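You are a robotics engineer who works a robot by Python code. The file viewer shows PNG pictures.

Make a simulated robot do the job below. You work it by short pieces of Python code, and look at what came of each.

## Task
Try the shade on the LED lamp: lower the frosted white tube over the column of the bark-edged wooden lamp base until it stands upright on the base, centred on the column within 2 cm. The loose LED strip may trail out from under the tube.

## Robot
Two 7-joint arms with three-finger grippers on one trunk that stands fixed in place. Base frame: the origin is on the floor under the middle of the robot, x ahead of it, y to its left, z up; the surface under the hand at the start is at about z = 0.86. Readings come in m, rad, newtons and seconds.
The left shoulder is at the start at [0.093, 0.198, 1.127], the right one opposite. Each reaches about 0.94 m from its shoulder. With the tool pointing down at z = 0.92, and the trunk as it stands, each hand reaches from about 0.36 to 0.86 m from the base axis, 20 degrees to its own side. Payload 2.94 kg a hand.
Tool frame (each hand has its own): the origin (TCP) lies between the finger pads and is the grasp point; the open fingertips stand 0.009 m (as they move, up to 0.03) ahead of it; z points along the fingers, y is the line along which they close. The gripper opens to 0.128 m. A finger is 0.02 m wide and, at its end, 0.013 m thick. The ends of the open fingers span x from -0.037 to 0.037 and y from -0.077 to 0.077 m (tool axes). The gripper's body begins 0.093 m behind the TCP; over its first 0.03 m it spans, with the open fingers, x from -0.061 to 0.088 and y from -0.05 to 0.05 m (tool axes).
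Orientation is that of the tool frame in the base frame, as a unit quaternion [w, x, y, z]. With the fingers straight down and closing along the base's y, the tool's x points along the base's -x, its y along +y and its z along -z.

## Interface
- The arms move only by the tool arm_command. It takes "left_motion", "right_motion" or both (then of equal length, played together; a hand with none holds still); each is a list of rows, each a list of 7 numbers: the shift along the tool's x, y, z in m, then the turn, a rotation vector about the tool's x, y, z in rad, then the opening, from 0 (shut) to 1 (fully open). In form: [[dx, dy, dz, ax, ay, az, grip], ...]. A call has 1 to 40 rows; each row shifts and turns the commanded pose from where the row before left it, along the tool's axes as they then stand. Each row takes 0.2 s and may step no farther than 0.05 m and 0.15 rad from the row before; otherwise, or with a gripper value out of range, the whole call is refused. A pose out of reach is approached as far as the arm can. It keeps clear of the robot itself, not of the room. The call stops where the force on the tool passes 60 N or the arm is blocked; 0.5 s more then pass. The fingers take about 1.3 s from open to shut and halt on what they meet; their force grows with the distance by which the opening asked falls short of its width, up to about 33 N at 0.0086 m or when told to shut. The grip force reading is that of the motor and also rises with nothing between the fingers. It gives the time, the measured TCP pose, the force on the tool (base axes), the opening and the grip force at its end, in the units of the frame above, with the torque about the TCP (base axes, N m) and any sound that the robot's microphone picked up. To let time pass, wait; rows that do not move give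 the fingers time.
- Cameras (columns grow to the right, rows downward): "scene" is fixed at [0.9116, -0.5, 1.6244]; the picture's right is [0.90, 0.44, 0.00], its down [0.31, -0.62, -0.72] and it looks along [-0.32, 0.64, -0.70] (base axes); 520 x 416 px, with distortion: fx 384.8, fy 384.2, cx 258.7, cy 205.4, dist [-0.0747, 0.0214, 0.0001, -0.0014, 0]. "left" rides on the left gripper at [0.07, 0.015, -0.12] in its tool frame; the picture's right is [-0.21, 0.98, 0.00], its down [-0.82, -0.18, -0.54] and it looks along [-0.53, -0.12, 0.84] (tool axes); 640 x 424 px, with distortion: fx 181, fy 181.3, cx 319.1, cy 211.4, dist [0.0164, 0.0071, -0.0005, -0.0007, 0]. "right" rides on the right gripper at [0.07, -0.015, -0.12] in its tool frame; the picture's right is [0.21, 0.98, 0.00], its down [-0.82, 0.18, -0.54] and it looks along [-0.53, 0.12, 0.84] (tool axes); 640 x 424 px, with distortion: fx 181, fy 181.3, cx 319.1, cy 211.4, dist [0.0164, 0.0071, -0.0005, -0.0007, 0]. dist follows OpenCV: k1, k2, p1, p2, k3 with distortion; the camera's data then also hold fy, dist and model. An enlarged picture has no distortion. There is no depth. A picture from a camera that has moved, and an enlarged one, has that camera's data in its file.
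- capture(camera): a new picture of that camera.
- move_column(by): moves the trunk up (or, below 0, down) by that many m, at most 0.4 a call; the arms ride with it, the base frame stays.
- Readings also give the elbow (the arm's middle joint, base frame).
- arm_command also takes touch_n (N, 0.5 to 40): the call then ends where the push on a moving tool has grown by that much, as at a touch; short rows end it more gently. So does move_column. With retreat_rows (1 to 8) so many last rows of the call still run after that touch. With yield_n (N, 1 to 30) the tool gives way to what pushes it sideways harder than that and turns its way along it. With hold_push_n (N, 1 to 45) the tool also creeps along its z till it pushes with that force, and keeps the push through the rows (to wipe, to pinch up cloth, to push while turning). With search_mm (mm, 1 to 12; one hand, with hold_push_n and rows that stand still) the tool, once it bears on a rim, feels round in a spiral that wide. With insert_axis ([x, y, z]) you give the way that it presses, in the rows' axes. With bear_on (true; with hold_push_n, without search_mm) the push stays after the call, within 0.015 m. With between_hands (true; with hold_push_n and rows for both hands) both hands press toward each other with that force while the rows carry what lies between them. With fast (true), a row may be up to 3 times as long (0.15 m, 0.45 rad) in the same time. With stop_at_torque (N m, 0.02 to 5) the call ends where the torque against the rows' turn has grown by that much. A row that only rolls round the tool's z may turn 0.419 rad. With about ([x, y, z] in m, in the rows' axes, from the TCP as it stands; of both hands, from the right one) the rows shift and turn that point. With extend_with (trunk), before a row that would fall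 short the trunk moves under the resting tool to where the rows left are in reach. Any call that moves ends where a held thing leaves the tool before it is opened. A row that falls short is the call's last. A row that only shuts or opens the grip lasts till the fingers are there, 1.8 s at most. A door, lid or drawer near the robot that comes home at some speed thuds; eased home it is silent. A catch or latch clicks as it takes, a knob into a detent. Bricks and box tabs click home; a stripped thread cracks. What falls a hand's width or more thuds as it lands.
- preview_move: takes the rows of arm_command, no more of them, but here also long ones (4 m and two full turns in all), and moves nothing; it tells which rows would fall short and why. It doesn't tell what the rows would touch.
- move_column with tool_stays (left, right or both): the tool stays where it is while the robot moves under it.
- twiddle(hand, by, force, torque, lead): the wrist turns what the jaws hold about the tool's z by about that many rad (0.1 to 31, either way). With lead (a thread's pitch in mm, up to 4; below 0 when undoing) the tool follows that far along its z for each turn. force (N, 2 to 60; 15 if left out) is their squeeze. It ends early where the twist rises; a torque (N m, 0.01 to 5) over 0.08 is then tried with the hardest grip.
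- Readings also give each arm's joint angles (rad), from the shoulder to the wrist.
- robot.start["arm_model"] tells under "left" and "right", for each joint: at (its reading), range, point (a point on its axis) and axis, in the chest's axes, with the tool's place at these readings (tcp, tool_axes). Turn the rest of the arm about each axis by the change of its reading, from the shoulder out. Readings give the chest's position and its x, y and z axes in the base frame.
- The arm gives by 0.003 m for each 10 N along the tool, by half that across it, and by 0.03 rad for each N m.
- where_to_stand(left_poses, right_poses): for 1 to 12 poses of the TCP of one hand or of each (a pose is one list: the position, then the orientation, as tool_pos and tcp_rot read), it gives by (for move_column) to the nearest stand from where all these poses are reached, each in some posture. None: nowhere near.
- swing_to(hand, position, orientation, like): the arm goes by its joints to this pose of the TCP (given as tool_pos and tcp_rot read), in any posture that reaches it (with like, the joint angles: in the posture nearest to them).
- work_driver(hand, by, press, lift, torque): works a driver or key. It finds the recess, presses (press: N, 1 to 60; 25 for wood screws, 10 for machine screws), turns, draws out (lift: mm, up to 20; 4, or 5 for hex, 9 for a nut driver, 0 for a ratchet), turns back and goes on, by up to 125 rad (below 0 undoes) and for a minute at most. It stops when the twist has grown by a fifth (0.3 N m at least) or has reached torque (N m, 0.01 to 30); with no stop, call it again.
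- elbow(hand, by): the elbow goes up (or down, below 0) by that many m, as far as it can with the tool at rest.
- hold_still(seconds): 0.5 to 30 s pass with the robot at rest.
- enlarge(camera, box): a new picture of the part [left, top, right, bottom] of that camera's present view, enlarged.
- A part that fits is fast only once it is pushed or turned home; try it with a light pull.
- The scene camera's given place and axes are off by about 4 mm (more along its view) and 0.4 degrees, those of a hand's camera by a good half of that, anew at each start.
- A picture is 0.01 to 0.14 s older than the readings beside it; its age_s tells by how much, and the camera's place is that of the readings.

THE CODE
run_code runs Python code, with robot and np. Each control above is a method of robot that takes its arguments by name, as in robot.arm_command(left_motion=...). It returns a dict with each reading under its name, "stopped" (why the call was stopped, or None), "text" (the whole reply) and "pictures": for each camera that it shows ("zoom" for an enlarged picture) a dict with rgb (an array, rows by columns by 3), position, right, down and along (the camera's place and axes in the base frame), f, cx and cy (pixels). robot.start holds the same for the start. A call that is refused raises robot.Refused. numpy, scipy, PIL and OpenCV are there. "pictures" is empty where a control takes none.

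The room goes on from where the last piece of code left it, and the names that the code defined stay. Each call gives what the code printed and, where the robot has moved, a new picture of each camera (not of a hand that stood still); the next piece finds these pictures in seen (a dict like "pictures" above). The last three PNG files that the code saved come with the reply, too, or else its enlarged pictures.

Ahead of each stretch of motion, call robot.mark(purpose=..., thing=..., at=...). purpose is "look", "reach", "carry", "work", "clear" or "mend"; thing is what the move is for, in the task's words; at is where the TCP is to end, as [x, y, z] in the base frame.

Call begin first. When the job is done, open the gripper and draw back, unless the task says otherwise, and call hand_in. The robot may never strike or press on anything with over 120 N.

Request:
begin()

```text
The code runs in /workdir/runs/start0.
clock: 0.0
left_tool_pos: [0.4098, 0.2656, 1.1638]
left_tcp_rot: [0.0, 0.0, 1.0, 0.001]
left_ft_force: [0.6, 1.1, -0.4]
left_moment: [-0.01, 0.02, 0.02]
left_width: 0.128
left_finger_force: 0.1
left_joint angles: [0.546, 2.152, 0.567, 2.026, 2.286, -1.735, 0.84]
left_elbow: [0.1711, 0.4945, 1.3263]
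right_tool_pos: [0.4817, -0.0779, 1.2222]
right_tcp_rot: [0.0, 0.0, 1.0, 0.001]
right_ft_force: [-0.6, 0.7, -0.8]
right_moment: [-0.01, 0.0, -0.01]
right_width: 0.1279
right_finger_force: 0.1
right_joint angles: [2.438, 1.129, -1.026, 1.77, -1.037, 2.011, -1.77]
right_elbow: [0.3932, -0.3636, 1.3013]
trunk travel left (down, up): [-0.347, 0.2]
chest position: [0.0665, 0.0004, 1.1404]
chest axes: [[0.8462, 0.0, -0.5328], [0.0, 1.0, 0.0], [0.5328, 0.0, 0.8462]]
at 0 s; pictures: scene, right, left
```

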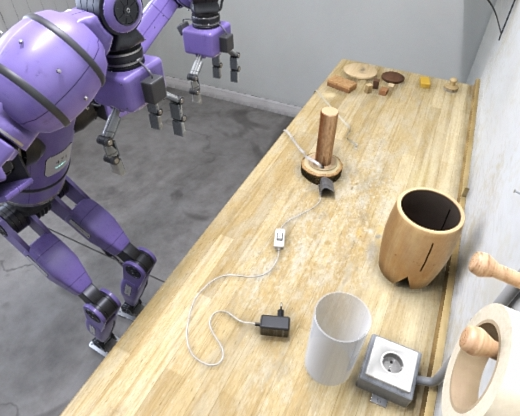

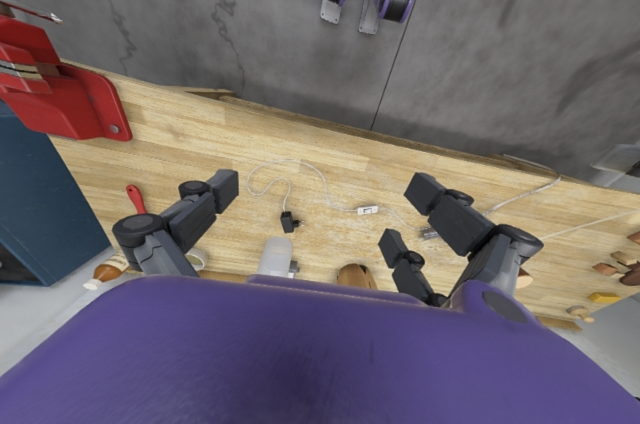

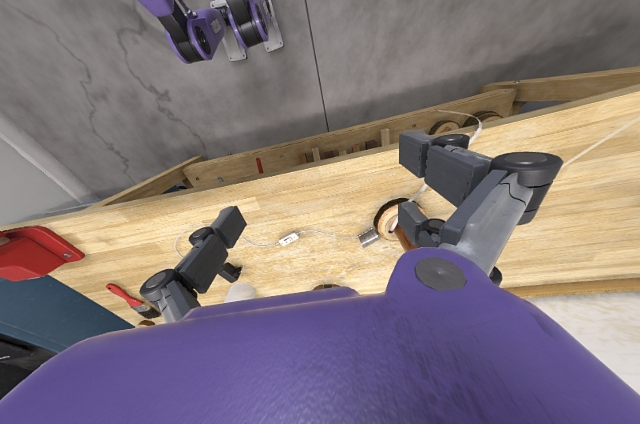

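```python
from PIL import Image
import cv2
print(robot.start.keys())
for k,p in robot.start['pictures'].items():
    print(k,{a:(b if a!='rgb' else b.shape) for a,b in p.items()})
print(robot.start['arm_model'])
z1=robot.enlarge(camera='scene',box=[270,90,380,210])['pictures']['zoom']
z2=robot.enlarge(camera='scene',box=[280,280,430,410])['pictures']['zoom']
for z in (z1,z2): print({a:(b if a!='rgb' else b.shape) for a,b in z.items()})
```

```text
dict_keys(['stopped', 'text', 'clock', 'left_tool_pos', 'left_tcp_rot', 'left_ft_force', 'left_moment', 'left_width', 'left_finger_force', 'left_joint angles', 'left_elbow', 'right_tool_pos', 'right_tcp_rot', 'right_ft_force', 'right_moment', 'right_width', 'right_finger_force', 'right_joint angles', 'right_elbow', 'trunk travel left (down, up)', 'chest position', 'chest axes', 'pictures', 'arm_model'])
scene {'position': array([ 0.9116, -0.5   ,  1.6244]), 'right': array([0.8973, 0.4414, 0.    ]), 'down': array([ 0.3069, -0.624 , -0.7187]), 'along': array([-0.3172,  0.6449, -0.6954]), 'f': 384.8, 'cx': 258.7, 'cy': 205.4, 'fy': 384.2, 'dist': array([-0.0747,  0.0214,  0.0001, -0.0014,  0.    ]), 'model': 'radial', 'age_s': 0.084, 'rgb': (416, 520, 3)}
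right {'position': array([ 0.4121, -0.0918,  1.3439]), 'right': array([-0.2146,  0.9767,  0.0011]), 'down': array([0.8214, 0.1798, 0.5413]), 'along': array([ 0.5284,  0.1171, -0.8408]), 'f': 181.0, 'cx': 319.1, 'cy': 211.4, 'fy': 181.3, 'dist': array([ 0.0164,  0.0071, -0.0005, -0.0007,  0.    ]), 'model': 'radial', 'age_s': 0.043, 'rgb': (424, 640, 3)}
left {'position': array([0.3408, 0.2798, 1.2818]), 'right': array([ 2.145e-01,  9.768e-01, -9.000e-04]), 'down': array([ 0.8216, -0.1799,  0.5409]), 'along': array([ 0.5281, -0.1167, -0.8411]), 'f': 181.0, 'cx': 319.1, 'cy': 211.4, 'fy': 181.3, 'dist': array([ 0.0164,  0.0071, -0.0005, -0.0007,  0.    ]), 'model': 'radial', 'age_s': 0.036, 'rgb': (424, 640, 3)}
{'left': {'at': [0.54699, 2.15269, 0.56671, 2.02598, 2.28673, -1.73573, 0.8395], 'range': [[-1.15192, 2.96706], [-0.40143, 2.56563], [-2.56563, 2.56563], [0.03491, 2.51327], [-2.86234, 2.86234], [-2.00713, 2.00713], [-3.00197, 3.00197]], 'point': [[0.02, 0.1256, 0.0], [0.0312, 0.1976, 0.003], [0.0154, 0.2902, 0.0588], [-0.0073, 0.4935, 0.2138], [0.0454, 0.4329, 0.2918], [0.1528, 0.2651, 0.4038], [0.1821, 0.2651, 0.3573]], 'axis': [[0.0, -0.9553, -0.2955], [0.8541, -0.1537, 0.4969], [0.1447, -0.8474, -0.5108], [0.88, 0.3462, -0.3252], [-0.47, 0.7341, -0.4902], [-0.6296, -0.668, -0.3967], [-0.5331, 0.0, 0.846]], 'slides': [False, False, False, False, False, False, False], 'tcp': [0.2797, 0.2651, 0.2025], 'tool_axes': [[-0.846, -0.0002, -0.5331], [-0.0002, 1.0, -0.0002], [0.5331, 0.0, -0.846]]}, 'right': {'at': [2.43788, 1.12853, -1.02538, 1.77029, -1.03603, 2.00992, -1.77046], 'range': [[-1.15192, 2.96706], [-0.40143, 2.56563], [-2.56563, 2.56563], [0.03491, 2.51327], [-2.86234, 2.86234], [-2.00713, 2.00713], [-3.00197, 3.00197]], 'point': [[0.02, -0.1256, 0.0], [0.034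, -0.1874, 0.0363], [0.0817, -0.2476, 0.1138], [0.1935, -0.3634, 0.3138], [0.199, -0.28, 0.3884], [0.1819, -0.0774, 0.4926], [0.2112, -0.0774, 0.446]], 'axis': [[0.0, -0.9553, 0.2955], [0.7625, -0.1912, -0.6181], [0.4373, -0.5518, 0.7101], [-0.8992, -0.2576, 0.3536], [-0.0748, 0.8869, 0.456], [-0.8292, 0.1987, -0.5225], [0.5332, 0.0005, -0.846]], 'slides': [False, False, False, False, False, False, False], 'tcp': [0.3088, -0.0773, 0.2912], 'tool_axes': [[-0.846, 0.0004, -0.5332], [0.0, 1.0, 0.0006], [0.5332, 0.0005, -0.846]]}}
{'position': array([ 0.9116, -0.5   ,  1.6244]), 'right': array([0.8973, 0.4414, 0.    ]), 'down': array([ 0.3069, -0.624 , -0.7187]), 'along': array([-0.3172,  0.6449, -0.6954]), 'f': 1316.2, 'cx': 29.9, 'cy': 401.3, 'age_s': 0.048, 'rgb': (417, 520, 3)}
{'position': array([ 0.9116, -0.5   ,  1.6244]), 'right': array([0.8973, 0.4414, 0.    ]), 'down': array([ 0.3069, -0.624 , -0.7187]), 'along': array([-0.3172,  0.6449, -0.6954]), 'f': 1170.7, 'cx': -42.9, 'cy': -228.2, 'age_s': 0.101, 'rgb': (417, 520, 3)}
at 2 s; pictures: 002_zoom.png, 003_zoom.png
```

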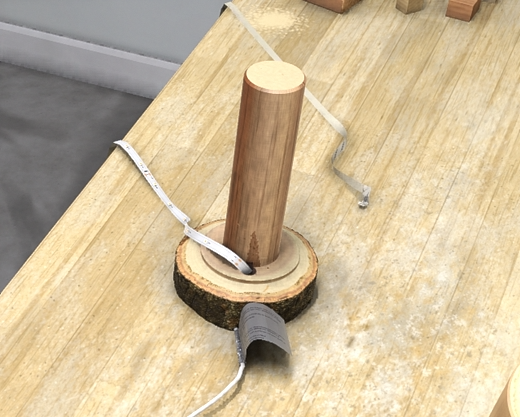

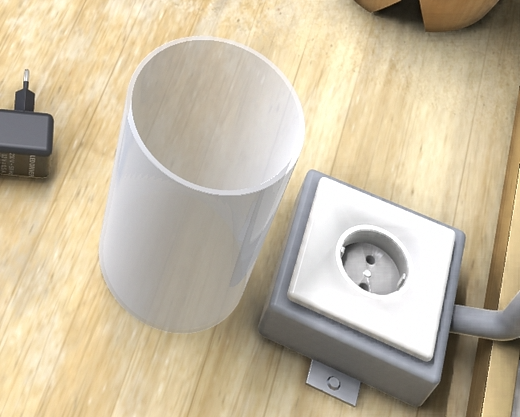

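```python
def ray(p,u,v):
    if 'dist' in p:
        K=np.array([[p['f'],0,p['cx']],[0,p['fy'],p['cy']],[0,0,1]])
        x,y=cv2.undistortPoints(np.array([[[u,v]]],float),K,np.array(p['dist']))[0,0]
    else:
        x=(u-p['cx'])/p['f'];y=(v-p['cy'])/p['f']
    d=np.array(p['along'])+x*np.array(p['right'])+y*np.array(p['down'])
    return np.array(p['position']),d/np.linalg.norm(d)
def onz(p,u,v,z):
    o,d=ray(p,u,v);return o+d*(z-o[2])/d[2]
def proj(p,P):
    P=np.atleast_2d(P)-np.array(p['position'])
    c=np.stack([P@np.array(p['right']),P@np.array(p['down']),P@np.array(p['along'])],1)
    if 'dist' in p:
        K=np.array([[p['f'],0,p['cx']],[0,p['fy'],p['cy']],[0,0,1]])
        return cv2.projectPoints(c,np.zeros(3),np.zeros(3),K,np.array(p['dist']))[0][:,0]
    return np.stack([p['cx']+p['f']*c[:,0]/c[:,2],p['cy']+p['f']*c[:,1]/c[:,2]],1)
def tri(*rs):
    A=np.zeros((3,3));b=np.zeros(3)
    for o,d in rs:
        M=np.eye(3)-np.outer(d,d);A+=M;b+=M@o
    X=np.linalg.solve(A,b)
    return X,[np.linalg.norm(np.cross(X-o,d)) for o,d in rs]
def save(p,name,s=2):
    im=Image.fromarray(p['rgb'] if isinstance(p,dict) else p);im.resize((im.width*s,im.height*s),Image.LANCZOS).save(name)
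zr=robot.enlarge(camera='right',box=[235,215,325,285])['pictures']['zoom']
zl=robot.enlarge(camera='left',box=[345,175,455,265])['pictures']['zoom']
zl2=robot.enlarge(camera='left',box=[200,250,290,320])['pictures']['zoom']
```

```text
at 5 s; pictures: 004_zoom.png, 005_zoom.png, 006_zoom.png
```

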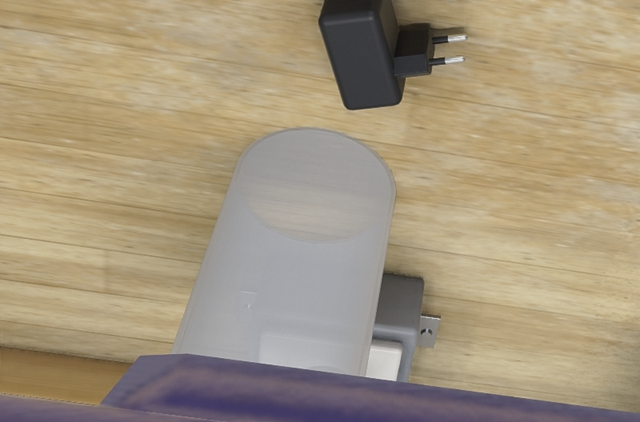

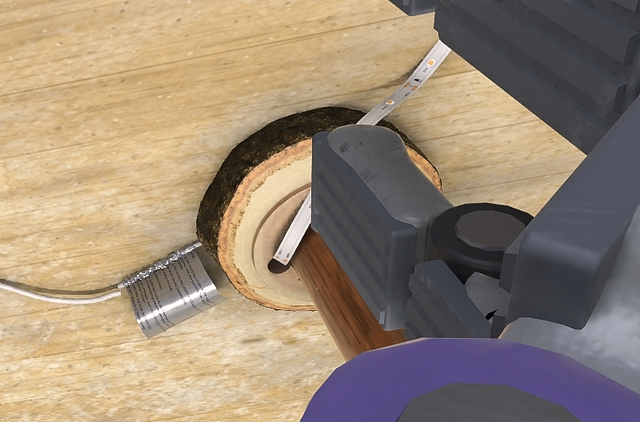

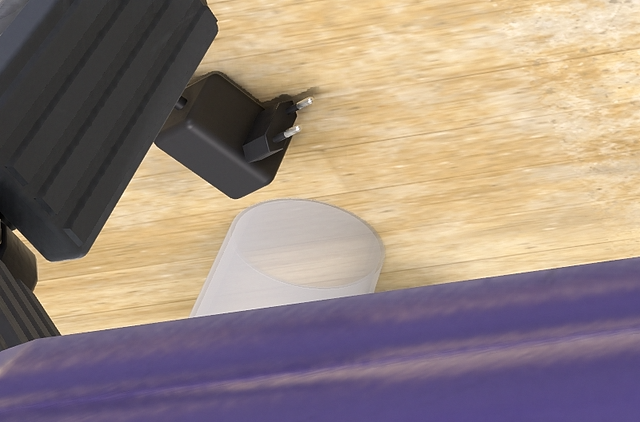

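```python
from scipy.optimize import least_squares
print('tube foot',tri(ray(zr,317,185),ray(zl2,310,244)))
print('pin',tri(ray(zr,466,37),ray(zl2,312,101)), tri(ray(zr,464,59),ray(zl2,299,129),ray(z2,26,70)))
print('hole',tri(ray(z1,248,269),ray(zl,280,265)))
def circ(P):
    P=np.array(P)[:,:2]
    r=least_squares(lambda x:np.linalg.norm(P-x[:2],axis=1)-x[2],[*P.mean(0),0.04])
    return r.x.round(4),np.abs(r.fun).max().round(4)
for z in (0.85,0.86,0.87):
  print(z,'r',circ([onz(zr,u,v,z) for u,v in [(303,127),(265,135),(240,162),(350,136),(385,163),(395,190),(330,242),(270,229)]]))
  print(z,'l',circ([onz(zl2,u,v,z) for u,v in [(292,199),(250,207),(233,228),(340,208),(375,232),(384,255),(330,289),(270,276)]]))
  print(z,'s',circ([onz(z2,u,v,z) for u,v in [(100,265),(112,298),(140,322),(180,332),(215,325),(237,303)]]))
top=[(128,105),(140,65),(165,43),(200,37),(245,48),(285,82),(305,130),(295,168),(265,189),(228,195),(180,182),(143,148)]
for z in (1.0,1.02,1.04,1.06,1.08):
  print(z,'top',circ([onz(z2,u,v,z) for u,v in top]))
z3=robot.enlarge(camera='scene',box=[292,140,352,200])['pictures']['zoom']
z4=robot.enlarge(camera='scene',box=[300,95,360,143])['pictures']['zoom']
save(z3,'a.png');save(z4,'b.png');save(robot.start['pictures']['scene'],'c.png',3)
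```

```text
tube foot (array([ 0.88589985, -0.13151004,  0.86520561]), [np.float64(0.0006429980661339712), np.float64(0.0006429980661339631)])
pin (array([ 0.75324857, -0.06456947,  0.87555869]), [np.float64(0.0006078853861589042), np.float64(0.000607885386158786)]) (array([ 0.75643748, -0.06766515,  0.88949074]), [np.float64(0.003506090370647721), np.float64(0.0018642964592234473), np.float64(0.003643384272799405)])
hole (array([0.68114724, 0.40121775, 0.90451086]), [np.float64(0.0005282067658969084), np.float64(0.0005282067658968171)])
0.85 r (array([ 0.9018, -0.1335,  0.048 ]), np.float64(0.0006))
0.85 l (array([ 0.908 , -0.1482,  0.048 ]), np.float64(0.0006))
0.85 s (array([ 0.8914, -0.1361,  0.0487]), np.float64(0.0009))
0.86 r (array([ 0.8919, -0.1327,  0.047 ]), np.float64(0.0006))
0.86 l (array([ 0.8948, -0.1383,  0.0469]), np.float64(0.0006))
0.86 s (array([ 0.8917, -0.1408,  0.0481]), np.float64(0.0009))
0.87 r (array([ 0.882 , -0.1319,  0.046 ]), np.float64(0.0006))
0.87 l (array([ 0.8817, -0.1284,  0.0458]), np.float64(0.0006))
0.87 s (array([ 0.892 , -0.1455,  0.0474]), np.float64(0.0009))
1.0 top (array([ 0.8908, -0.1129,  0.0514]), np.float64(0.0019))
1.02 top (array([ 0.8914, -0.1253,  0.0498]), np.float64(0.0018))
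1.04 top (array([ 0.8921, -0.1377,  0.0481]), np.float64(0.0018))
1.06 top (array([ 0.8928, -0.1501,  0.0465]), np.float64(0.0017))
1.08 top (array([ 0.8934, -0.1625,  0.0448]), np.float64(0.0016))
at 7 s; pictures: a.png, b.png, c.png
```

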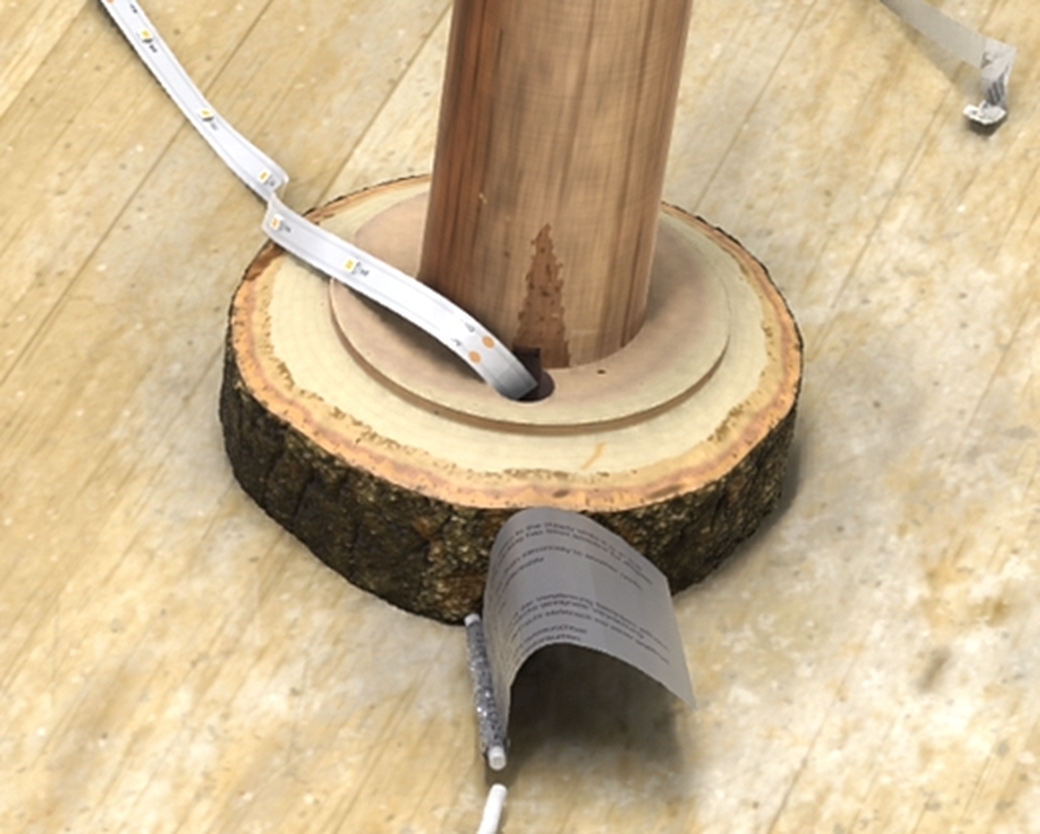

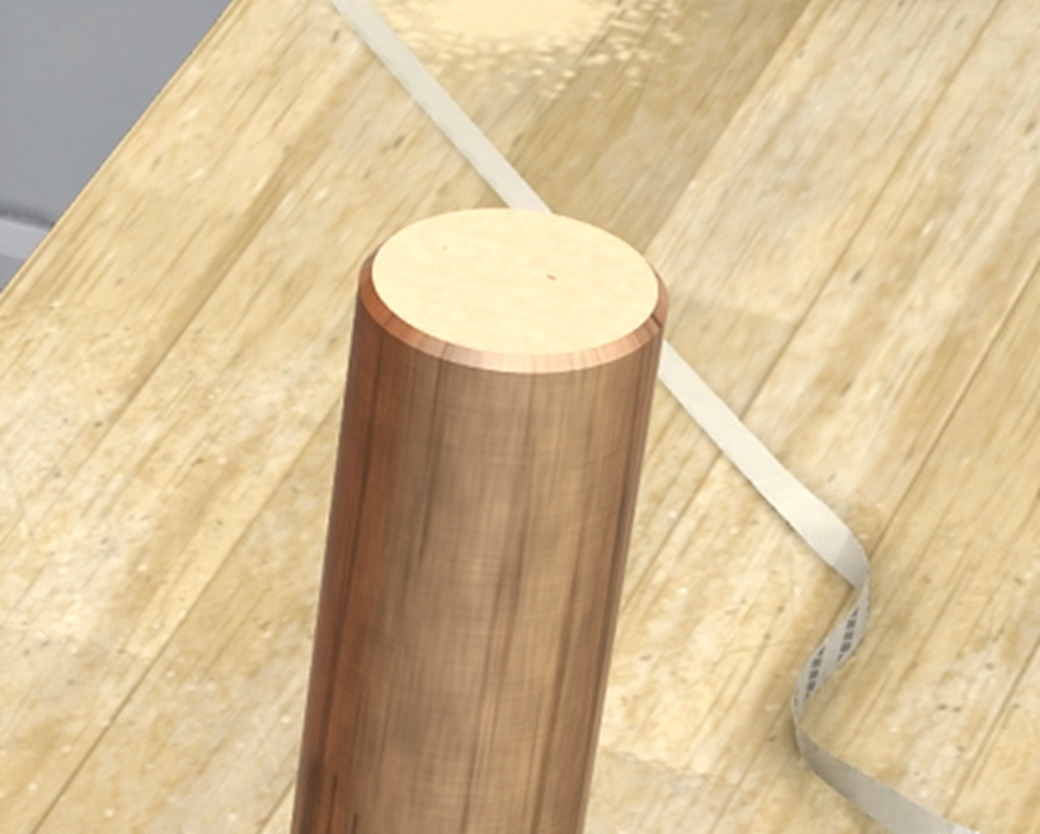

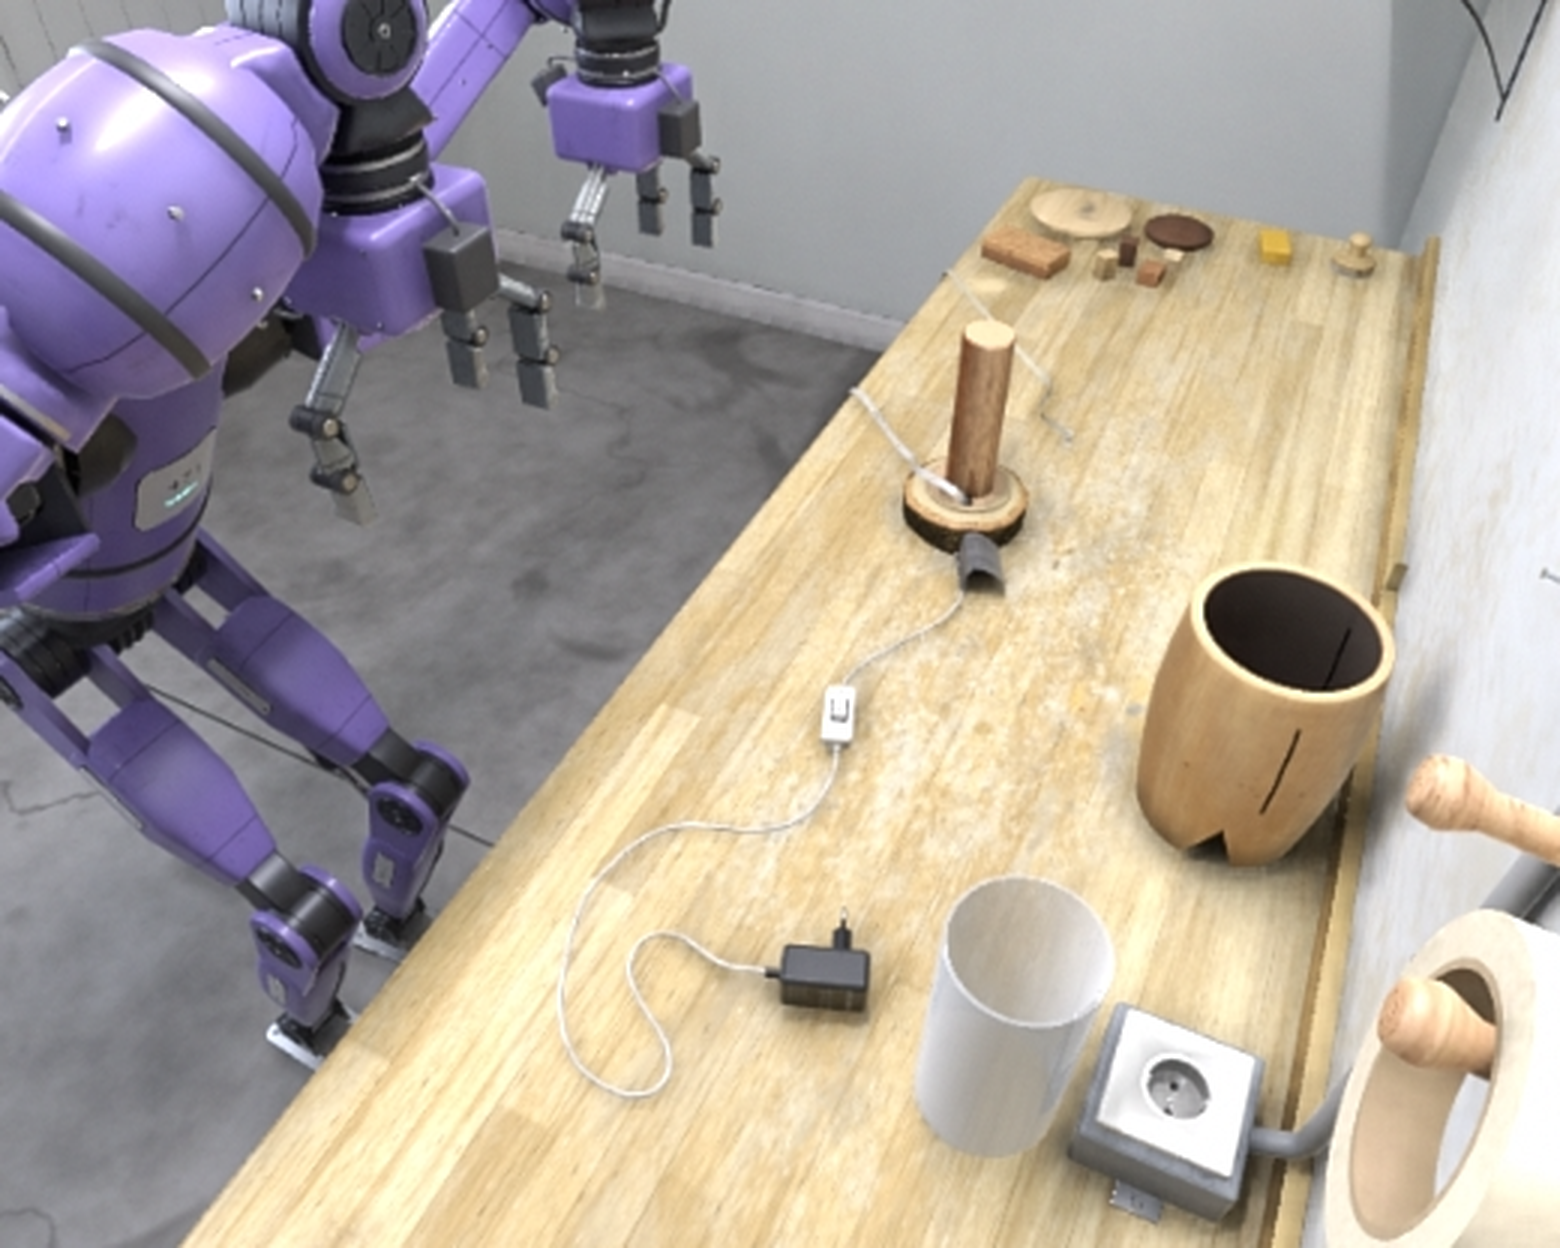

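```python
disc=[(331,295),(345,345),(400,392),(480,418),(550,424),(630,413),(695,375),(728,320),(718,275),(680,228),(400,205),(360,235)]
outer=[(226,330),(240,385),(300,440),(400,490),(500,508),(600,508),(700,478),(770,425),(803,350),(780,285),(720,230),(400,180),(310,215),(245,270)]
for z in (0.895,0.90,0.905,0.91):
    print(z,'disc',circ([onz(z3,u/2,v/2,z) for u,v in disc]),'outer',circ([onz(z3,u/2,v/2,z) for u,v in outer]))
    print('   left outer',circ([onz(zl,u,v,z) for u,v in [(310,139),(270,156),(240,185),(221,220),(218,255),(235,288),(270,307),(305,310),(435,175)]]), 'disc',circ([onz(zl,u,v,z) for u,v in [(308,186),(285,197),(265,218),(254,245),(256,268),(272,287),(295,293)]]))
ct=[(372,275),(395,235),(450,213),(520,208),(590,222),(640,255),(658,295),(635,333),(580,352),(520,354),(450,342),(395,312)]
for z in (1.04,1.05,1.06,1.07,1.08,1.09):
    print(z,'coltop',circ([onz(z4,u/2,v/2,z) for u,v in ct]))
s0=robot.start['pictures']['scene']
print('vase foot',onz(s0,1230/3,865/3,0.86), 'wall',onz(s0,1310/3,1100/3,0.86),onz(s0,1420/3,260/3,0.86))
print('edge',onz(s0,190/3,1240/3,0.86),onz(s0,855/3,395/3,0.86))
for z in (1.03,1.06,1.09,1.12): print(z,'vase top',circ([onz(s0,u/3,v/3,z) for u,v in [(1192,610),(1260,565),(1340,580),(1394,650),(1330,700),(1240,675)]]))
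print('socket',[onz(z2,u,v,0.91).round(3) for u,v in [(310,170),(465,230),(440,385),(270,305)]])
```

```text
0.895 disc (array([0.6706, 0.4405, 0.0445]), np.float64(0.002)) outer (array([0.6716, 0.4277, 0.0626]), np.float64(0.0025))
   left outer (array([0.6671, 0.4297, 0.0618]), np.float64(0.0013)) disc (array([0.6759, 0.43  , 0.0416]), np.float64(0.001))
0.9 disc (array([0.6723, 0.4341, 0.0442]), np.float64(0.0019)) outer (array([0.6733, 0.4214, 0.0622]), np.float64(0.0025))
   left outer (array([0.6629, 0.4278, 0.061 ]), np.float64(0.0013)) disc (array([0.6716, 0.4281, 0.041 ]), np.float64(0.001))
0.905 disc (array([0.6739, 0.4276, 0.0439]), np.float64(0.0019)) outer (array([0.6749, 0.415 , 0.0618]), np.float64(0.0025))
   left outer (array([0.6587, 0.4258, 0.0602]), np.float64(0.0013)) disc (array([0.6673, 0.4261, 0.0405]), np.float64(0.0009))
0.91 disc (array([0.6756, 0.4212, 0.0436]), np.float64(0.0019)) outer (array([0.6766, 0.4087, 0.0614]), np.float64(0.0025))
   left outer (array([0.6545, 0.4239, 0.0594]), np.float64(0.0013)) disc (array([0.663 , 0.4242, 0.04  ]), np.float64(0.0009))
1.04 coltop (array([0.6565, 0.4964, 0.0247]), np.float64(0.0005))
1.05 coltop (array([0.6608, 0.4794, 0.0242]), np.float64(0.0005))
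1.06 coltop (array([0.6652, 0.4623, 0.0238]), np.float64(0.0005))
1.07 coltop (array([0.6696, 0.4453, 0.0234]), np.float64(0.0005))
1.08 coltop (array([0.6739, 0.4282, 0.023 ]), np.float64(0.0005))
1.09 coltop (array([0.6783, 0.4112, 0.0226]), np.float64(0.0005))
vase foot [1.00909254 0.11342446 0.86      ] wall [ 1.09632787 -0.05489981  0.86      ] [1.07802913 1.29930885 0.86      ]
edge [ 0.48262996 -0.45610186  0.86      ] [0.47971331 0.59148093 0.86      ]
1.03 vase top (array([0.9917, 0.2107, 0.0732]), np.float64(0.0031))
1.06 vase top (array([0.9877, 0.1749, 0.0695]), np.float64(0.0029))
1.09 vase top (array([0.9836, 0.139 , 0.0658]), np.float64(0.0028))
1.12 vase top (array([0.9796, 0.1031, 0.0621]), np.float64(0.0026))
socket [array([ 0.955, -0.07 ,  0.91 ]), array([ 1.052, -0.067,  0.91 ]), array([ 1.054, -0.167,  0.91 ]), array([ 0.955, -0.166,  0.91 ])]
at 7 s; pictures: none, as the robot has not moved
```

```python
from scipy.spatial.transform import Rotation as Ro, Slerp
def q2R(q): return Ro.from_quat([q[1],q[2],q[3],q[0]])
def R2q(R): x=R.as_quat(); return [float(x[3]),float(x[0]),float(x[1]),float(x[2])]
def ori(yaw,pitch):
    y,p=np.radians([yaw,pitch])
    z=np.array([np.cos(y)*np.cos(p),np.sin(y)*np.cos(p),-np.sin(p)]);Y=np.array([-np.sin(y),np.cos(y),0])
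    return Ro.from_matrix(np.stack([np.cross(Y,z),Y,z],1))
def rows(p0,R0,poses):
    out=[];p=np.array(p0,float);R=R0
    for P,Q,g in poses:
        P=np.array(P,float)
        out.append([*map(float,R.inv().apply(P-p)),*map(float,(R.inv()*Q).as_rotvec()),float(g)]);p=P;R=Q
    return out
st=robot.start
T=np.array([0.89,-0.135]);L=np.array([0.672,0.429])
for hand,yg,yp in (('left',-22,10),('right',5,45)):
  for pit in (10,25):
    poses=[([*(T-0.12*np.array([np.cos(np.radians(yg)),np.sin(np.radians(yg))])),1.02],ori(yg,pit),1),([*T,0.99],ori(yg,pit),1),([*T,1.15],ori(yg,pit),1),([*L,1.25],ori(yp,pit),1),([*L,1.025],ori(yp,pit),1)]
    r=robot.preview_move(**{hand+'_motion':rows(st[hand+'_tool_pos'],q2R(st[hand+'_tcp_rot']),poses)})
    print(hand,pit,r['text'])
    print(robot.where_to_stand(**{hand+'_poses':[[*map(float,P),*R2q(Q)] for P,Q,g in poses]})['text'])
```

```text
left 10 left hand would fall short: row 1, 2, 3, 4 (row 1: joint 2 at its end (1 is at the shoulder); short by 0.168 m and 0.471 rad; another posture of the arm reaches the last pose; with extend_with the robot looks for a place from which the rows are in reach)
by: None
left 25 left hand would fall short: row 1, 2, 3, 4 (row 1: joint 2 at its end (1 is at the shoulder); short by 0.188 m and 0.419 rad; another posture of the arm reaches the last pose; with extend_with the robot looks for a place from which the rows are in reach)
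by: None
right 10 right hand would fall short: row 1, 2, 3, 4, 5 (row 1: joint 5 at its end (1 is at the shoulder); short by 0.035 m and 0.14 rad; another posture of the arm reaches the last pose; with extend_with the robot looks for a place from which the rows are in reach)
by: 0.1
right 25 every row is in reach
by: 0.0
at 10 s; pictures: scene
```

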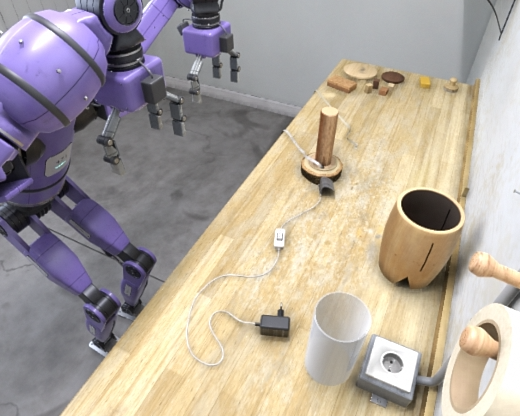

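```python
AM=st['arm_model']
def fk(hand,q,s=None):
    s=s or st
    m=AM[hand];C=np.array(s['chest axes']).T;c=np.array(s['chest position'])
    R=np.eye(3);t=np.zeros(3);pts=[];axs=[]
    for i in range(7):
        p=np.array(m['point'][i]);a=np.array(m['axis'][i])
        pts.append(c+C@(R@p+t));axs.append(C@R@a)
        Ri=Ro.from_rotvec(a*(q[i]-m['at'][i])).as_matrix()
        t=t+R@(p-Ri@p);R=R@Ri
    return c+C@(R@np.array(m['tcp'])+t),Ro.from_matrix(C@R@np.array(m['tool_axes']).T),np.array(pts),np.array(axs)
def ik(hand,q,P,Q):
    q=np.array(q,float);rg=np.array(AM[hand]['range'])
    for i in range(200):
        p,R,pts,axs=fk(hand,q)
        e=np.r_[P-p,(Q*R.inv()).as_rotvec()]
        if np.linalg.norm(e)<1e-4:break
        e*=min(1,0.03/np.linalg.norm(e))
        J=np.vstack([np.cross(axs,p-pts).T,axs.T])
        q=np.clip(q+J.T@np.linalg.solve(J@J.T+1e-4*np.eye(6),e),rg[:,0],rg[:,1])
    return q,np.linalg.norm(e),pts
np.set_printoptions(precision=3,suppress=True,linewidth=170)
print(fk('right',st['right_joint angles'])[:3]);print(fk('left',st['left_joint angles'])[:3])
for yg,yp,pit in ((5,45,25),(5,55,25),(5,60,20)):
    print(yg,yp,pit)
    poses=[([*(T-0.12*np.array([np.cos(np.radians(yg)),np.sin(np.radians(yg))])),1.04],ori(yg,pit),1),([*T,0.99],ori(yg,pit),1),([*T,1.1],ori(yg,pit),1),([*L,1.25],ori(yp,pit),1),([*L,1.025],ori(yp,pit),1),([*(L-0.12*np.array([np.cos(np.radians(yp)),np.sin(np.radians(yp))])),1.08],ori(yp,pit),1)]
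    q=st['right_joint angles']
    for P,Q,g in poses:
        q,e,pts=ik('right',q,np.array(P),Q);print(q,round(e,4),'elbow',pts[3],'wrist',pts[5])
    print(robot.preview_move(right_motion=rows(st['right_tool_pos'],q2R(st['right_tcp_rot']),poses))['text'])
```

```text
(array([ 0.483, -0.077,  1.222]), Rotation.from_matrix(array([[-1.   ,  0.002,  0.001],
                            [ 0.002,  1.   , -0.001],
                            [-0.001, -0.001, -1.   ]])), array([[ 0.083, -0.125,  1.13 ],
       [ 0.115, -0.187,  1.153],
       [ 0.196, -0.247,  1.193],
       [ 0.397, -0.363,  1.303],
       [ 0.442, -0.28 ,  1.363],
       [ 0.483, -0.077,  1.46 ],
       [ 0.483, -0.077,  1.405]]))
(array([0.411, 0.266, 1.162]), Rotation.from_matrix(array([[-1.   , -0.001,  0.001],
                            [-0.001,  1.   , -0.001],
                            [-0.001, -0.001, -1.   ]])), array([[0.083, 0.126, 1.13 ],
       [0.094, 0.198, 1.126],
       [0.111, 0.291, 1.182],
       [0.174, 0.494, 1.325],
       [0.261, 0.433, 1.363],
       [0.411, 0.266, 1.4  ],
       [0.411, 0.266, 1.345]]))
5 45 25
[ 1.825  1.299 -1.191  1.963 -2.632  1.043 -1.789] 0.0 elbow [ 0.373 -0.448  1.154] wrist [ 0.556 -0.164  1.141]
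[ 1.835  1.045 -1.245  1.46  -2.646  0.797 -1.909] 0.0 elbow [ 0.426 -0.38   1.119] wrist [ 0.675 -0.154  1.091]
[ 2.009  1.093 -1.232  1.461 -2.416  0.879 -2.076] 0.0 elbow [ 0.426 -0.38   1.175] wrist [ 0.675 -0.154  1.201]
[ 2.479  0.191 -1.147  0.988 -2.103  0.908 -2.375] 0.0001 elbow [ 0.43  -0.036  1.26 ] wrist [0.519 0.276 1.351]
[ 2.152  0.17  -1.332  1.183 -2.554  0.781 -2.019] 0.0 elbow [ 0.455 -0.055  1.134] wrist [0.519 0.276 1.126]
[ 2.165  0.431 -1.271  1.75  -2.565  1.085 -1.874] 0.0 elbow [ 0.478 -0.143  1.165] wrist [0.435 0.192 1.181]
right hand would fall short: row 6 (row 6: the arm would meet the other arm; short by 0.039 m and 0.0 rad; the last pose is in reach with the trunk moved by 0.05 m; with extend_with the robot looks for a place from which the rows are in reach)
5 55 25
[ 1.825  1.299 -1.191  1.963 -2.632  1.043 -1.789] 0.0 elbow [ 0.373 -0.448  1.154] wrist [ 0.556 -0.164  1.141]
[ 1.835  1.045 -1.245  1.46  -2.646  0.797 -1.909] 0.0 elbow [ 0.426 -0.38   1.119] wrist [ 0.675 -0.154  1.091]
[ 2.009  1.093 -1.232  1.461 -2.416  0.879 -2.076] 0.0 elbow [ 0.426 -0.38   1.175] wrist [ 0.675 -0.154  1.201]
[ 2.448  0.233 -1.129  0.973 -1.897  0.797 -2.647] 0.0 elbow [ 0.439 -0.052  1.254] wrist [0.548 0.252 1.351]
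[ 2.12   0.219 -1.301  1.172 -2.374  0.611 -2.293] 0.0 elbow [ 0.462 -0.074  1.128] wrist [0.548 0.252 1.126]
[ 2.101  0.525 -1.225  1.735 -2.437  0.864 -2.121] 0.0 elbow [ 0.481 -0.182  1.151] wrist [0.479 0.154 1.181]
every row is in reach
5 60 20
[ 1.784  1.301 -1.194  1.99  -2.784  1.032 -1.701] 0.0 elbow [ 0.37  -0.451  1.145] wrist [ 0.548 -0.165  1.121]
[ 1.798  1.048 -1.244  1.487 -2.817  0.777 -1.783] 0.0 elbow [ 0.423 -0.384  1.109] wrist [ 0.667 -0.154  1.071]
[ 1.981  1.108 -1.244  1.505 -2.567  0.84  -1.953] 0.0 elbow [ 0.422 -0.386  1.168] wrist [ 0.667 -0.154  1.181]
[ 2.425  0.289 -1.19   1.036 -1.832  0.635 -2.694] 0.0001 elbow [ 0.448 -0.072  1.25 ] wrist [0.56  0.235 1.331]
[ 2.077  0.25  -1.305  1.186 -2.409  0.464 -2.327] 0.0 elbow [ 0.466 -0.089  1.115] wrist [0.56  0.235 1.106]
[ 2.033  0.568 -1.207  1.735 -2.476  0.705 -2.193] 0.0 elbow [ 0.48  -0.204  1.131] wrist [0.5   0.131 1.161]
every row is in reach
at 13 s; pictures: scene
```

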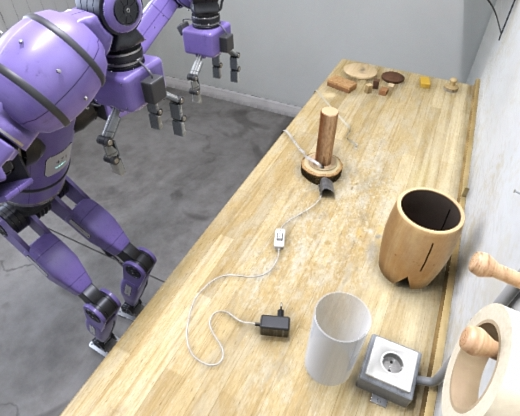

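```python
PIT=23
def bez(ctrl,t):
    c=[np.array(x,float) for x in ctrl]
    while len(c)>1:c=[(1-t)*a+t*b for a,b in zip(c[:-1],c[1:])]
    return c[0]
def ease(n,ramp=3):
    w=np.array([min(1,(i+0.7)/ramp,(n-i-0.3)/ramp) for i in range(n)]);return np.cumsum(w)/w.sum()
def path(ctrl,R0,R1,g,step=0.04,astep=0.12,rfun=lambda s:s):
    ts=np.linspace(0,1,300);P=np.array([bez(ctrl,t) for t in ts]);S=np.r_[0,np.cumsum(np.linalg.norm(np.diff(P,axis=0),axis=1))]
    sl=Slerp([0,1],Ro.concatenate([R0,R1]))
    for n in range(2,41):
        poses=[(np.array([np.interp(s*S[-1],S,P[:,k]) for k in range(3)]),sl(float(np.clip(rfun(s),0,1))),g) for s in ease(n)]
        r=np.array(rows(ctrl[0],R0,poses))
        if np.linalg.norm(r[:,:3],axis=1).max()<=step and np.linalg.norm(r[:,3:6],axis=1).max()<=astep:break
    return poses
def show(r):
    print('stopped',r['stopped'])
    for k in r:
        if k.startswith('right') or k.startswith('chest p') or 'sound' in k: print(k,r[k])
for yp in (60,65,70):
    poses=[([0.8,-0.14,1.02],ori(5,PIT),1),([*T,0.985],ori(5,PIT),1),([*T,1.1],ori(5,PIT),1),([*L,1.24],ori(yp,PIT),1),([*L,1.02],ori(yp,PIT),1),([*(L-0.12*np.array([np.cos(np.radians(yp)),np.sin(np.radians(yp))])),1.08],ori(yp,PIT),1)]
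    q=st['right_joint angles']
    for P,Q,g in poses:
        q,e,pts=ik('right',q,np.array(P),Q)
        if P[1]>0:print(q,round(e,4))
    print(yp,robot.preview_move(right_motion=rows(st['right_tool_pos'],q2R(st['right_tcp_rot']),poses))['text'])
Rg=ori(5,PIT);G=np.array([*T,0.985]);pre=G-0.10*Rg.apply([0,0,1])
p0=np.array(st['right_tool_pos']);R0=q2R(st['right_tcp_rot'])
m=rows(p0,R0,path([p0,pre-0.12*Rg.apply([0,0,1]),pre],R0,Rg,1))
pv=robot.preview_move(right_motion=m)['text'];print(len(m),pv)
if pv.startswith('every'):
    robot.mark(purpose='reach',thing='frosted white tube',at=G.tolist())
    r=robot.arm_command(right_motion=m);show(r);cp,cR=pre,Rg
```

```text
[ 2.414  0.265 -1.151  1.003 -1.81   0.702 -2.754] 0.0
[ 2.094  0.24  -1.305  1.163 -2.3    0.498 -2.418] 0.0
[ 2.062  0.565 -1.209  1.716 -2.382  0.734 -2.247] 0.0
60 every row is in reach
[ 2.396  0.263 -1.121  0.957 -1.656  0.687 -2.965] 0.0
[ 2.095  0.251 -1.308  1.123 -2.064  0.423 -2.676] 0.0
[ 2.057  0.595 -1.209  1.666 -2.214  0.621 -2.444] 0.0
65 every row is in reach
[ 2.359  0.238 -1.028  0.893 -1.554  0.729 -3.002] 0.03
[ 2.152  0.266 -1.41   1.07  -1.664  0.319 -3.002] 0.0009
[ 2.185  0.648 -1.394  1.601 -1.963  0.4   -2.589] 0.0
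70 right hand would fall short: row 4, 5 (row 4: joint 7 at its end (1 is at the shoulder); short by 0.041 m and 0.07 rad; another posture of the arm reaches the last pose; with extend_with the robot looks for a place from which the rows are in reach)
13 every row is in reach
stopped None
right_tool_pos [0.7988, -0.1444, 1.0249]
right_tcp_rot [0.551, -0.038, 0.834, 0.023]
right_ft_force [0.2, -0.3, 0.3]
right_moment [0.01, 0.02, -0.03]
right_width 0.1279
right_finger_force 0.0
right_joint angles [1.869, 1.255, -1.309, 1.864, -2.717, 0.96, -1.716]
right_elbow [0.3849, -0.436, 1.158]
right joints allow a turn about the tool's z of [5.585, -0.873]
chest position [0.0648, 0.0007, 1.1438]
at 19 s; pictures: scene, right
```

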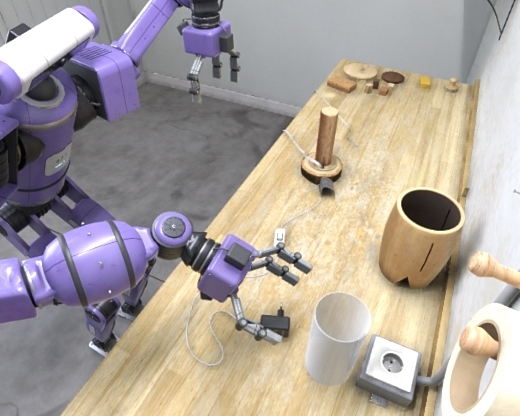

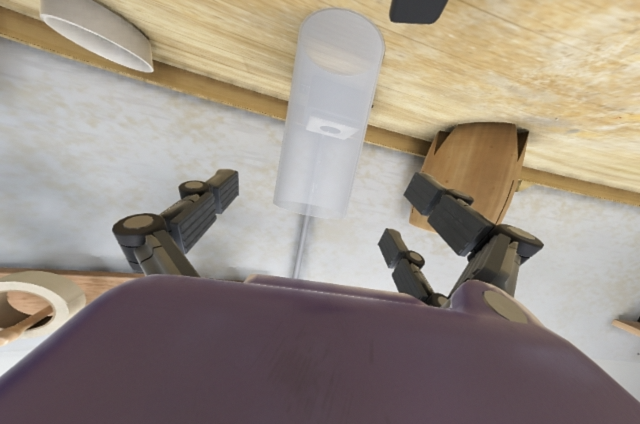

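```python
def ring(c,z,r,n=48):
    a=np.linspace(0,2*np.pi,n,endpoint=False);return np.stack([c[0]+r*np.cos(a),c[1]+r*np.sin(a),np.full(n,z)],1)
def overlay(p,pts,name,s=2):
    im=cv2.resize(p['rgb'],None,fx=s,fy=s,interpolation=cv2.INTER_CUBIC)
    for u,v in proj(p,np.vstack(pts)):
        if abs(u)<5000 and abs(v)<5000: cv2.circle(im,(int(round((u+.5)*s-.5)),int(round((v+.5)*s-.5))),1,(255,0,0),-1)
    Image.fromarray(im).save(name)
zr2=robot.enlarge(camera='right',box=[170,0,490,225])['pictures']['zoom']
overlay(zr2,[ring(T,0.862,0.047),ring(T,1.04,0.047)],'a.png')
```

```text
at 21 s; pictures: a.png
```

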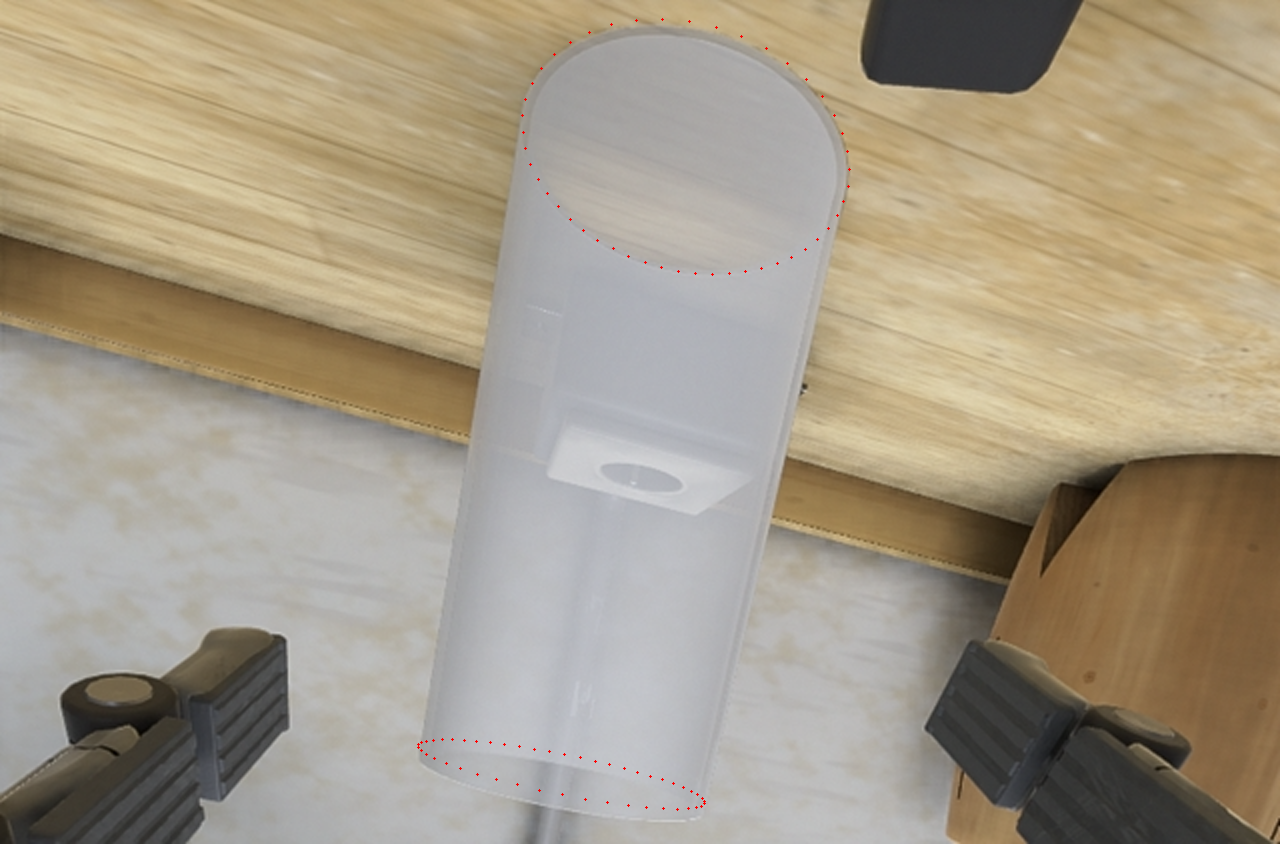

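```python
T=np.array([0.891,-0.135])
G=np.array([*T,0.985])-0.004*Rg.apply([0,0,1])
m=rows(cp,cR,path([cp,G],cR,Rg,1,step=0.025))
GR=0.087/0.128
m+=[[0,0,0,0,0,0,0.80],[0,0,0,0,0,0,GR],[0,0,0,0,0,0,GR],[0,0,0,0,0,0,GR]]
robot.mark(purpose='reach',thing='frosted white tube',at=G.tolist())
r=robot.arm_command(right_motion=m);show(r);cp=G
```

```text
stopped None
right_tool_pos [0.889, -0.1346, 0.9872]
right_tcp_rot [0.551, -0.036, 0.834, 0.024]
right_ft_force [-0.2, -1.0, -0.1]
right_mean force [-0.15, -0.08, -0.19]
right_moment [0.0, 0.01, 0.02]
right_width 0.0952
right_finger_force 31.9
right_joint angles [1.857, 1.054, -1.325, 1.471, -2.723, 0.766, -1.796]
right_elbow [0.4242, -0.3802, 1.1283]
right joints allow a turn about the tool's z of [5.585, -0.698]
chest position [0.0647, 0.0007, 1.1438]
at 24 s; pictures: scene, right
```

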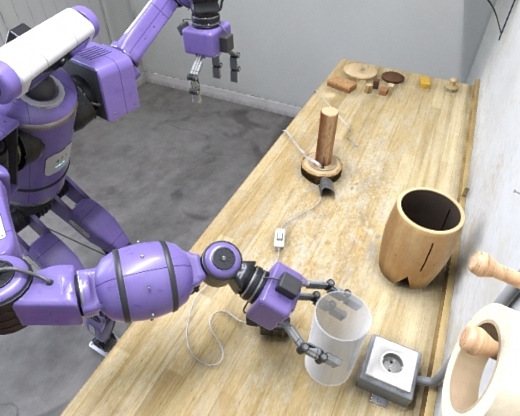

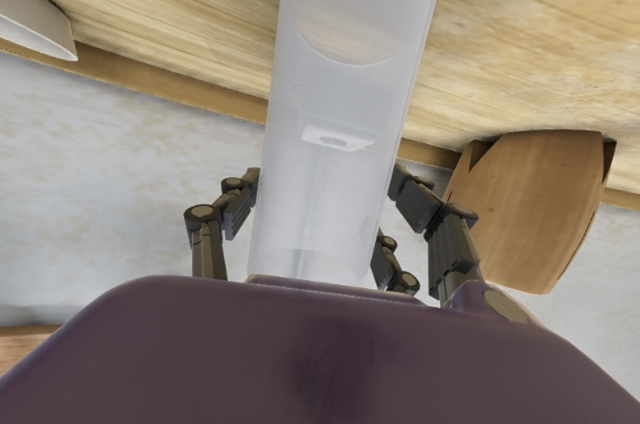

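```python
grip_pic=seen['right'];grip_r=r
Rm=q2R(r['right_tcp_rot']);pm=np.array(r['right_tool_pos'])
tb=Rm.inv().apply(np.array([*T,0.864])-pm);ta=Rm.inv().apply([0,0,1])
Rp=ori(60,PIT)
over=np.array([*L,1.108])-Rp.apply(tb)
ps=path([cp,cp+[0,0,0.24],[0.76,0.17,1.27],over],cR,Rp,GR,step=0.04,rfun=lambda s:(s-0.08)/0.92)
for P,Q,g in ps[::2]:print(P+Q.apply(tb))
m=rows(cp,cR,ps)
pv=robot.preview_move(right_motion=m)['text'];print(len(m),pv)
if pv.startswith('every'):
    robot.mark(purpose='carry',thing='frosted white tube',at=over.tolist())
    r=robot.arm_command(right_motion=m);show(r);cp,cR=over,Rp
```

```text
[ 0.889 -0.136  0.873]
[ 0.886 -0.127  0.93 ]
[ 0.871 -0.091  0.999]
[ 0.848 -0.034  1.051]
[0.821 0.033 1.084]
[0.793 0.105 1.105]
[0.765 0.178 1.116]
[0.736 0.253 1.12 ]
[0.708 0.328 1.119]
[0.683 0.399 1.112]
[0.672 0.429 1.108]
21 right hand would fall short: row 19, 20 (row 19: the arm would meet the robot's body; short by 0.037 m and 0.052 rad; the last pose is in reach with the trunk moved by 0.1 m; with extend_with the robot looks for a place from which the rows are in reach)
at 27 s; pictures: scene
```

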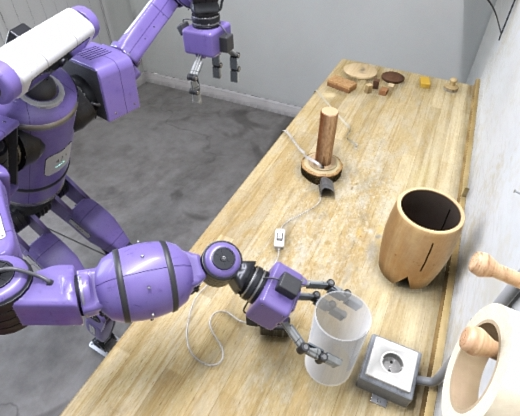

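```python
for yp in (50,55,60,64):
  for mid in ([0.76,0.17,1.27],[0.80,0.22,1.24],[0.74,0.2,1.24]):
    Rp=ori(yp,PIT)
    over=np.array([*L,1.106])-Rp.apply(tb)
    ps=path([cp,cp+[0,0,0.24],mid,over],cR,Rp,GR,step=0.04,rfun=lambda s:(s-0.08)/0.92)
    dn=over-[0,0,0.212]
    ps2=path([over,dn],Rp,Rp,GR,step=0.04)+path([dn,dn-0.12*Rp.apply([0,0,1])],Rp,Rp,GR)
    print(yp,mid,len(ps),len(ps2),robot.preview_move(right_motion=rows(cp,cR,ps+ps2))['text'])
```

```text
50 [0.76, 0.17, 1.27] 21 14 right hand would fall short: row 19, 20, 21 (row 19: the arm would meet the robot's body; short by 0.025 m and 0.035 rad; the last pose is in reach with the trunk moved by 0.05 m; with extend_with the robot looks for a place from which the rows are in reach)
50 [0.8, 0.22, 1.24] 21 14 right hand would fall short: row 19, 21 (row 19: the arm would meet the robot's body; short by 0.036 m and 0.035 rad; the last pose is in reach with the trunk moved by 0.05 m; with extend_with the robot looks for a place from which the rows are in reach)
50 [0.74, 0.2, 1.24] 21 14 right hand would fall short: row 19, 21 (row 19: the arm would meet the robot's body; short by 0.024 m and 0.035 rad; the last pose is in reach with the trunk moved by 0.05 m; with extend_with the robot looks for a place from which the rows are in reach)
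55 [0.76, 0.17, 1.27] 21 14 right hand would fall short: row 19, 20, 21 (row 19: the arm would meet the robot's body; short by 0.012 m and 0.017 rad; another posture of the arm reaches the last pose; with extend_with the robot looks for a place from which the rows are in reach)
55 [0.8, 0.22, 1.24] 21 14 right hand would fall short: row 19, 20, 21 (row 19: the arm would meet the robot's body; short by 0.021 m and 0.035 rad; another posture of the arm reaches the last pose; with extend_with the robot looks for a place from which the rows are in reach)
55 [0.74, 0.2, 1.24] 21 14 right hand would fall short: row 19, 20, 21 (row 19: the arm would meet the robot's body; short by 0.012 m and 0.017 rad; another posture of the arm reaches the last pose; with extend_with the robot looks for a place from which the rows are in reach)
60 [0.76, 0.17, 1.27] 21 14 right hand would fall short: row 19, 20, 21 (row 19: the arm would meet the robot's body; short by 0.025 m and 0.035 rad; another posture of the arm reaches the last pose; with extend_with the robot looks for a place from which the rows are in reach)
60 [0.8, 0.22, 1.24] 21 14 right hand would fall short: row 19, 20, 21 (row 19: the arm would meet the robot's body; short by 0.023 m and 0.035 rad; another posture of the arm reaches the last pose; with extend_with the robot looks for a place from which the rows are in reach)
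60 [0.74, 0.2, 1.24] 21 14 right hand would fall short: row 19, 21 (row 19: the arm would meet the robot's body; short by 0.024 m and 0.035 rad; another posture of the arm reaches the last pose; with extend_with the robot looks for a place from which the rows are in reach)
64 [0.76, 0.17, 1.27] 21 14 right hand would fall short: row 19, 20, 21 (row 19: the arm would meet the robot's body; short by 0.035 m and 0.052 rad; another posture of the arm reaches the last pose; with extend_with the robot looks for a place from which the rows are in reach)
64 [0.8, 0.22, 1.24] 21 14 right hand would fall short: row 18, 19, 20, 21 (row 18: the arm would meet the robot's body; short by 0.017 m and 0.017 rad; another posture of the arm reaches the last pose; with extend_with the robot looks for a place from which the rows are in reach)
64 [0.74, 0.2, 1.24] 21 14 right hand would fall short: row 19, 20, 21 (row 19: the arm would meet the robot's body; short by 0.024 m and 0.035 rad; another posture of the arm reaches the last pose; with extend_with the robot looks for a place from which the rows are in reach)
at 30 s; pictures: scene
```

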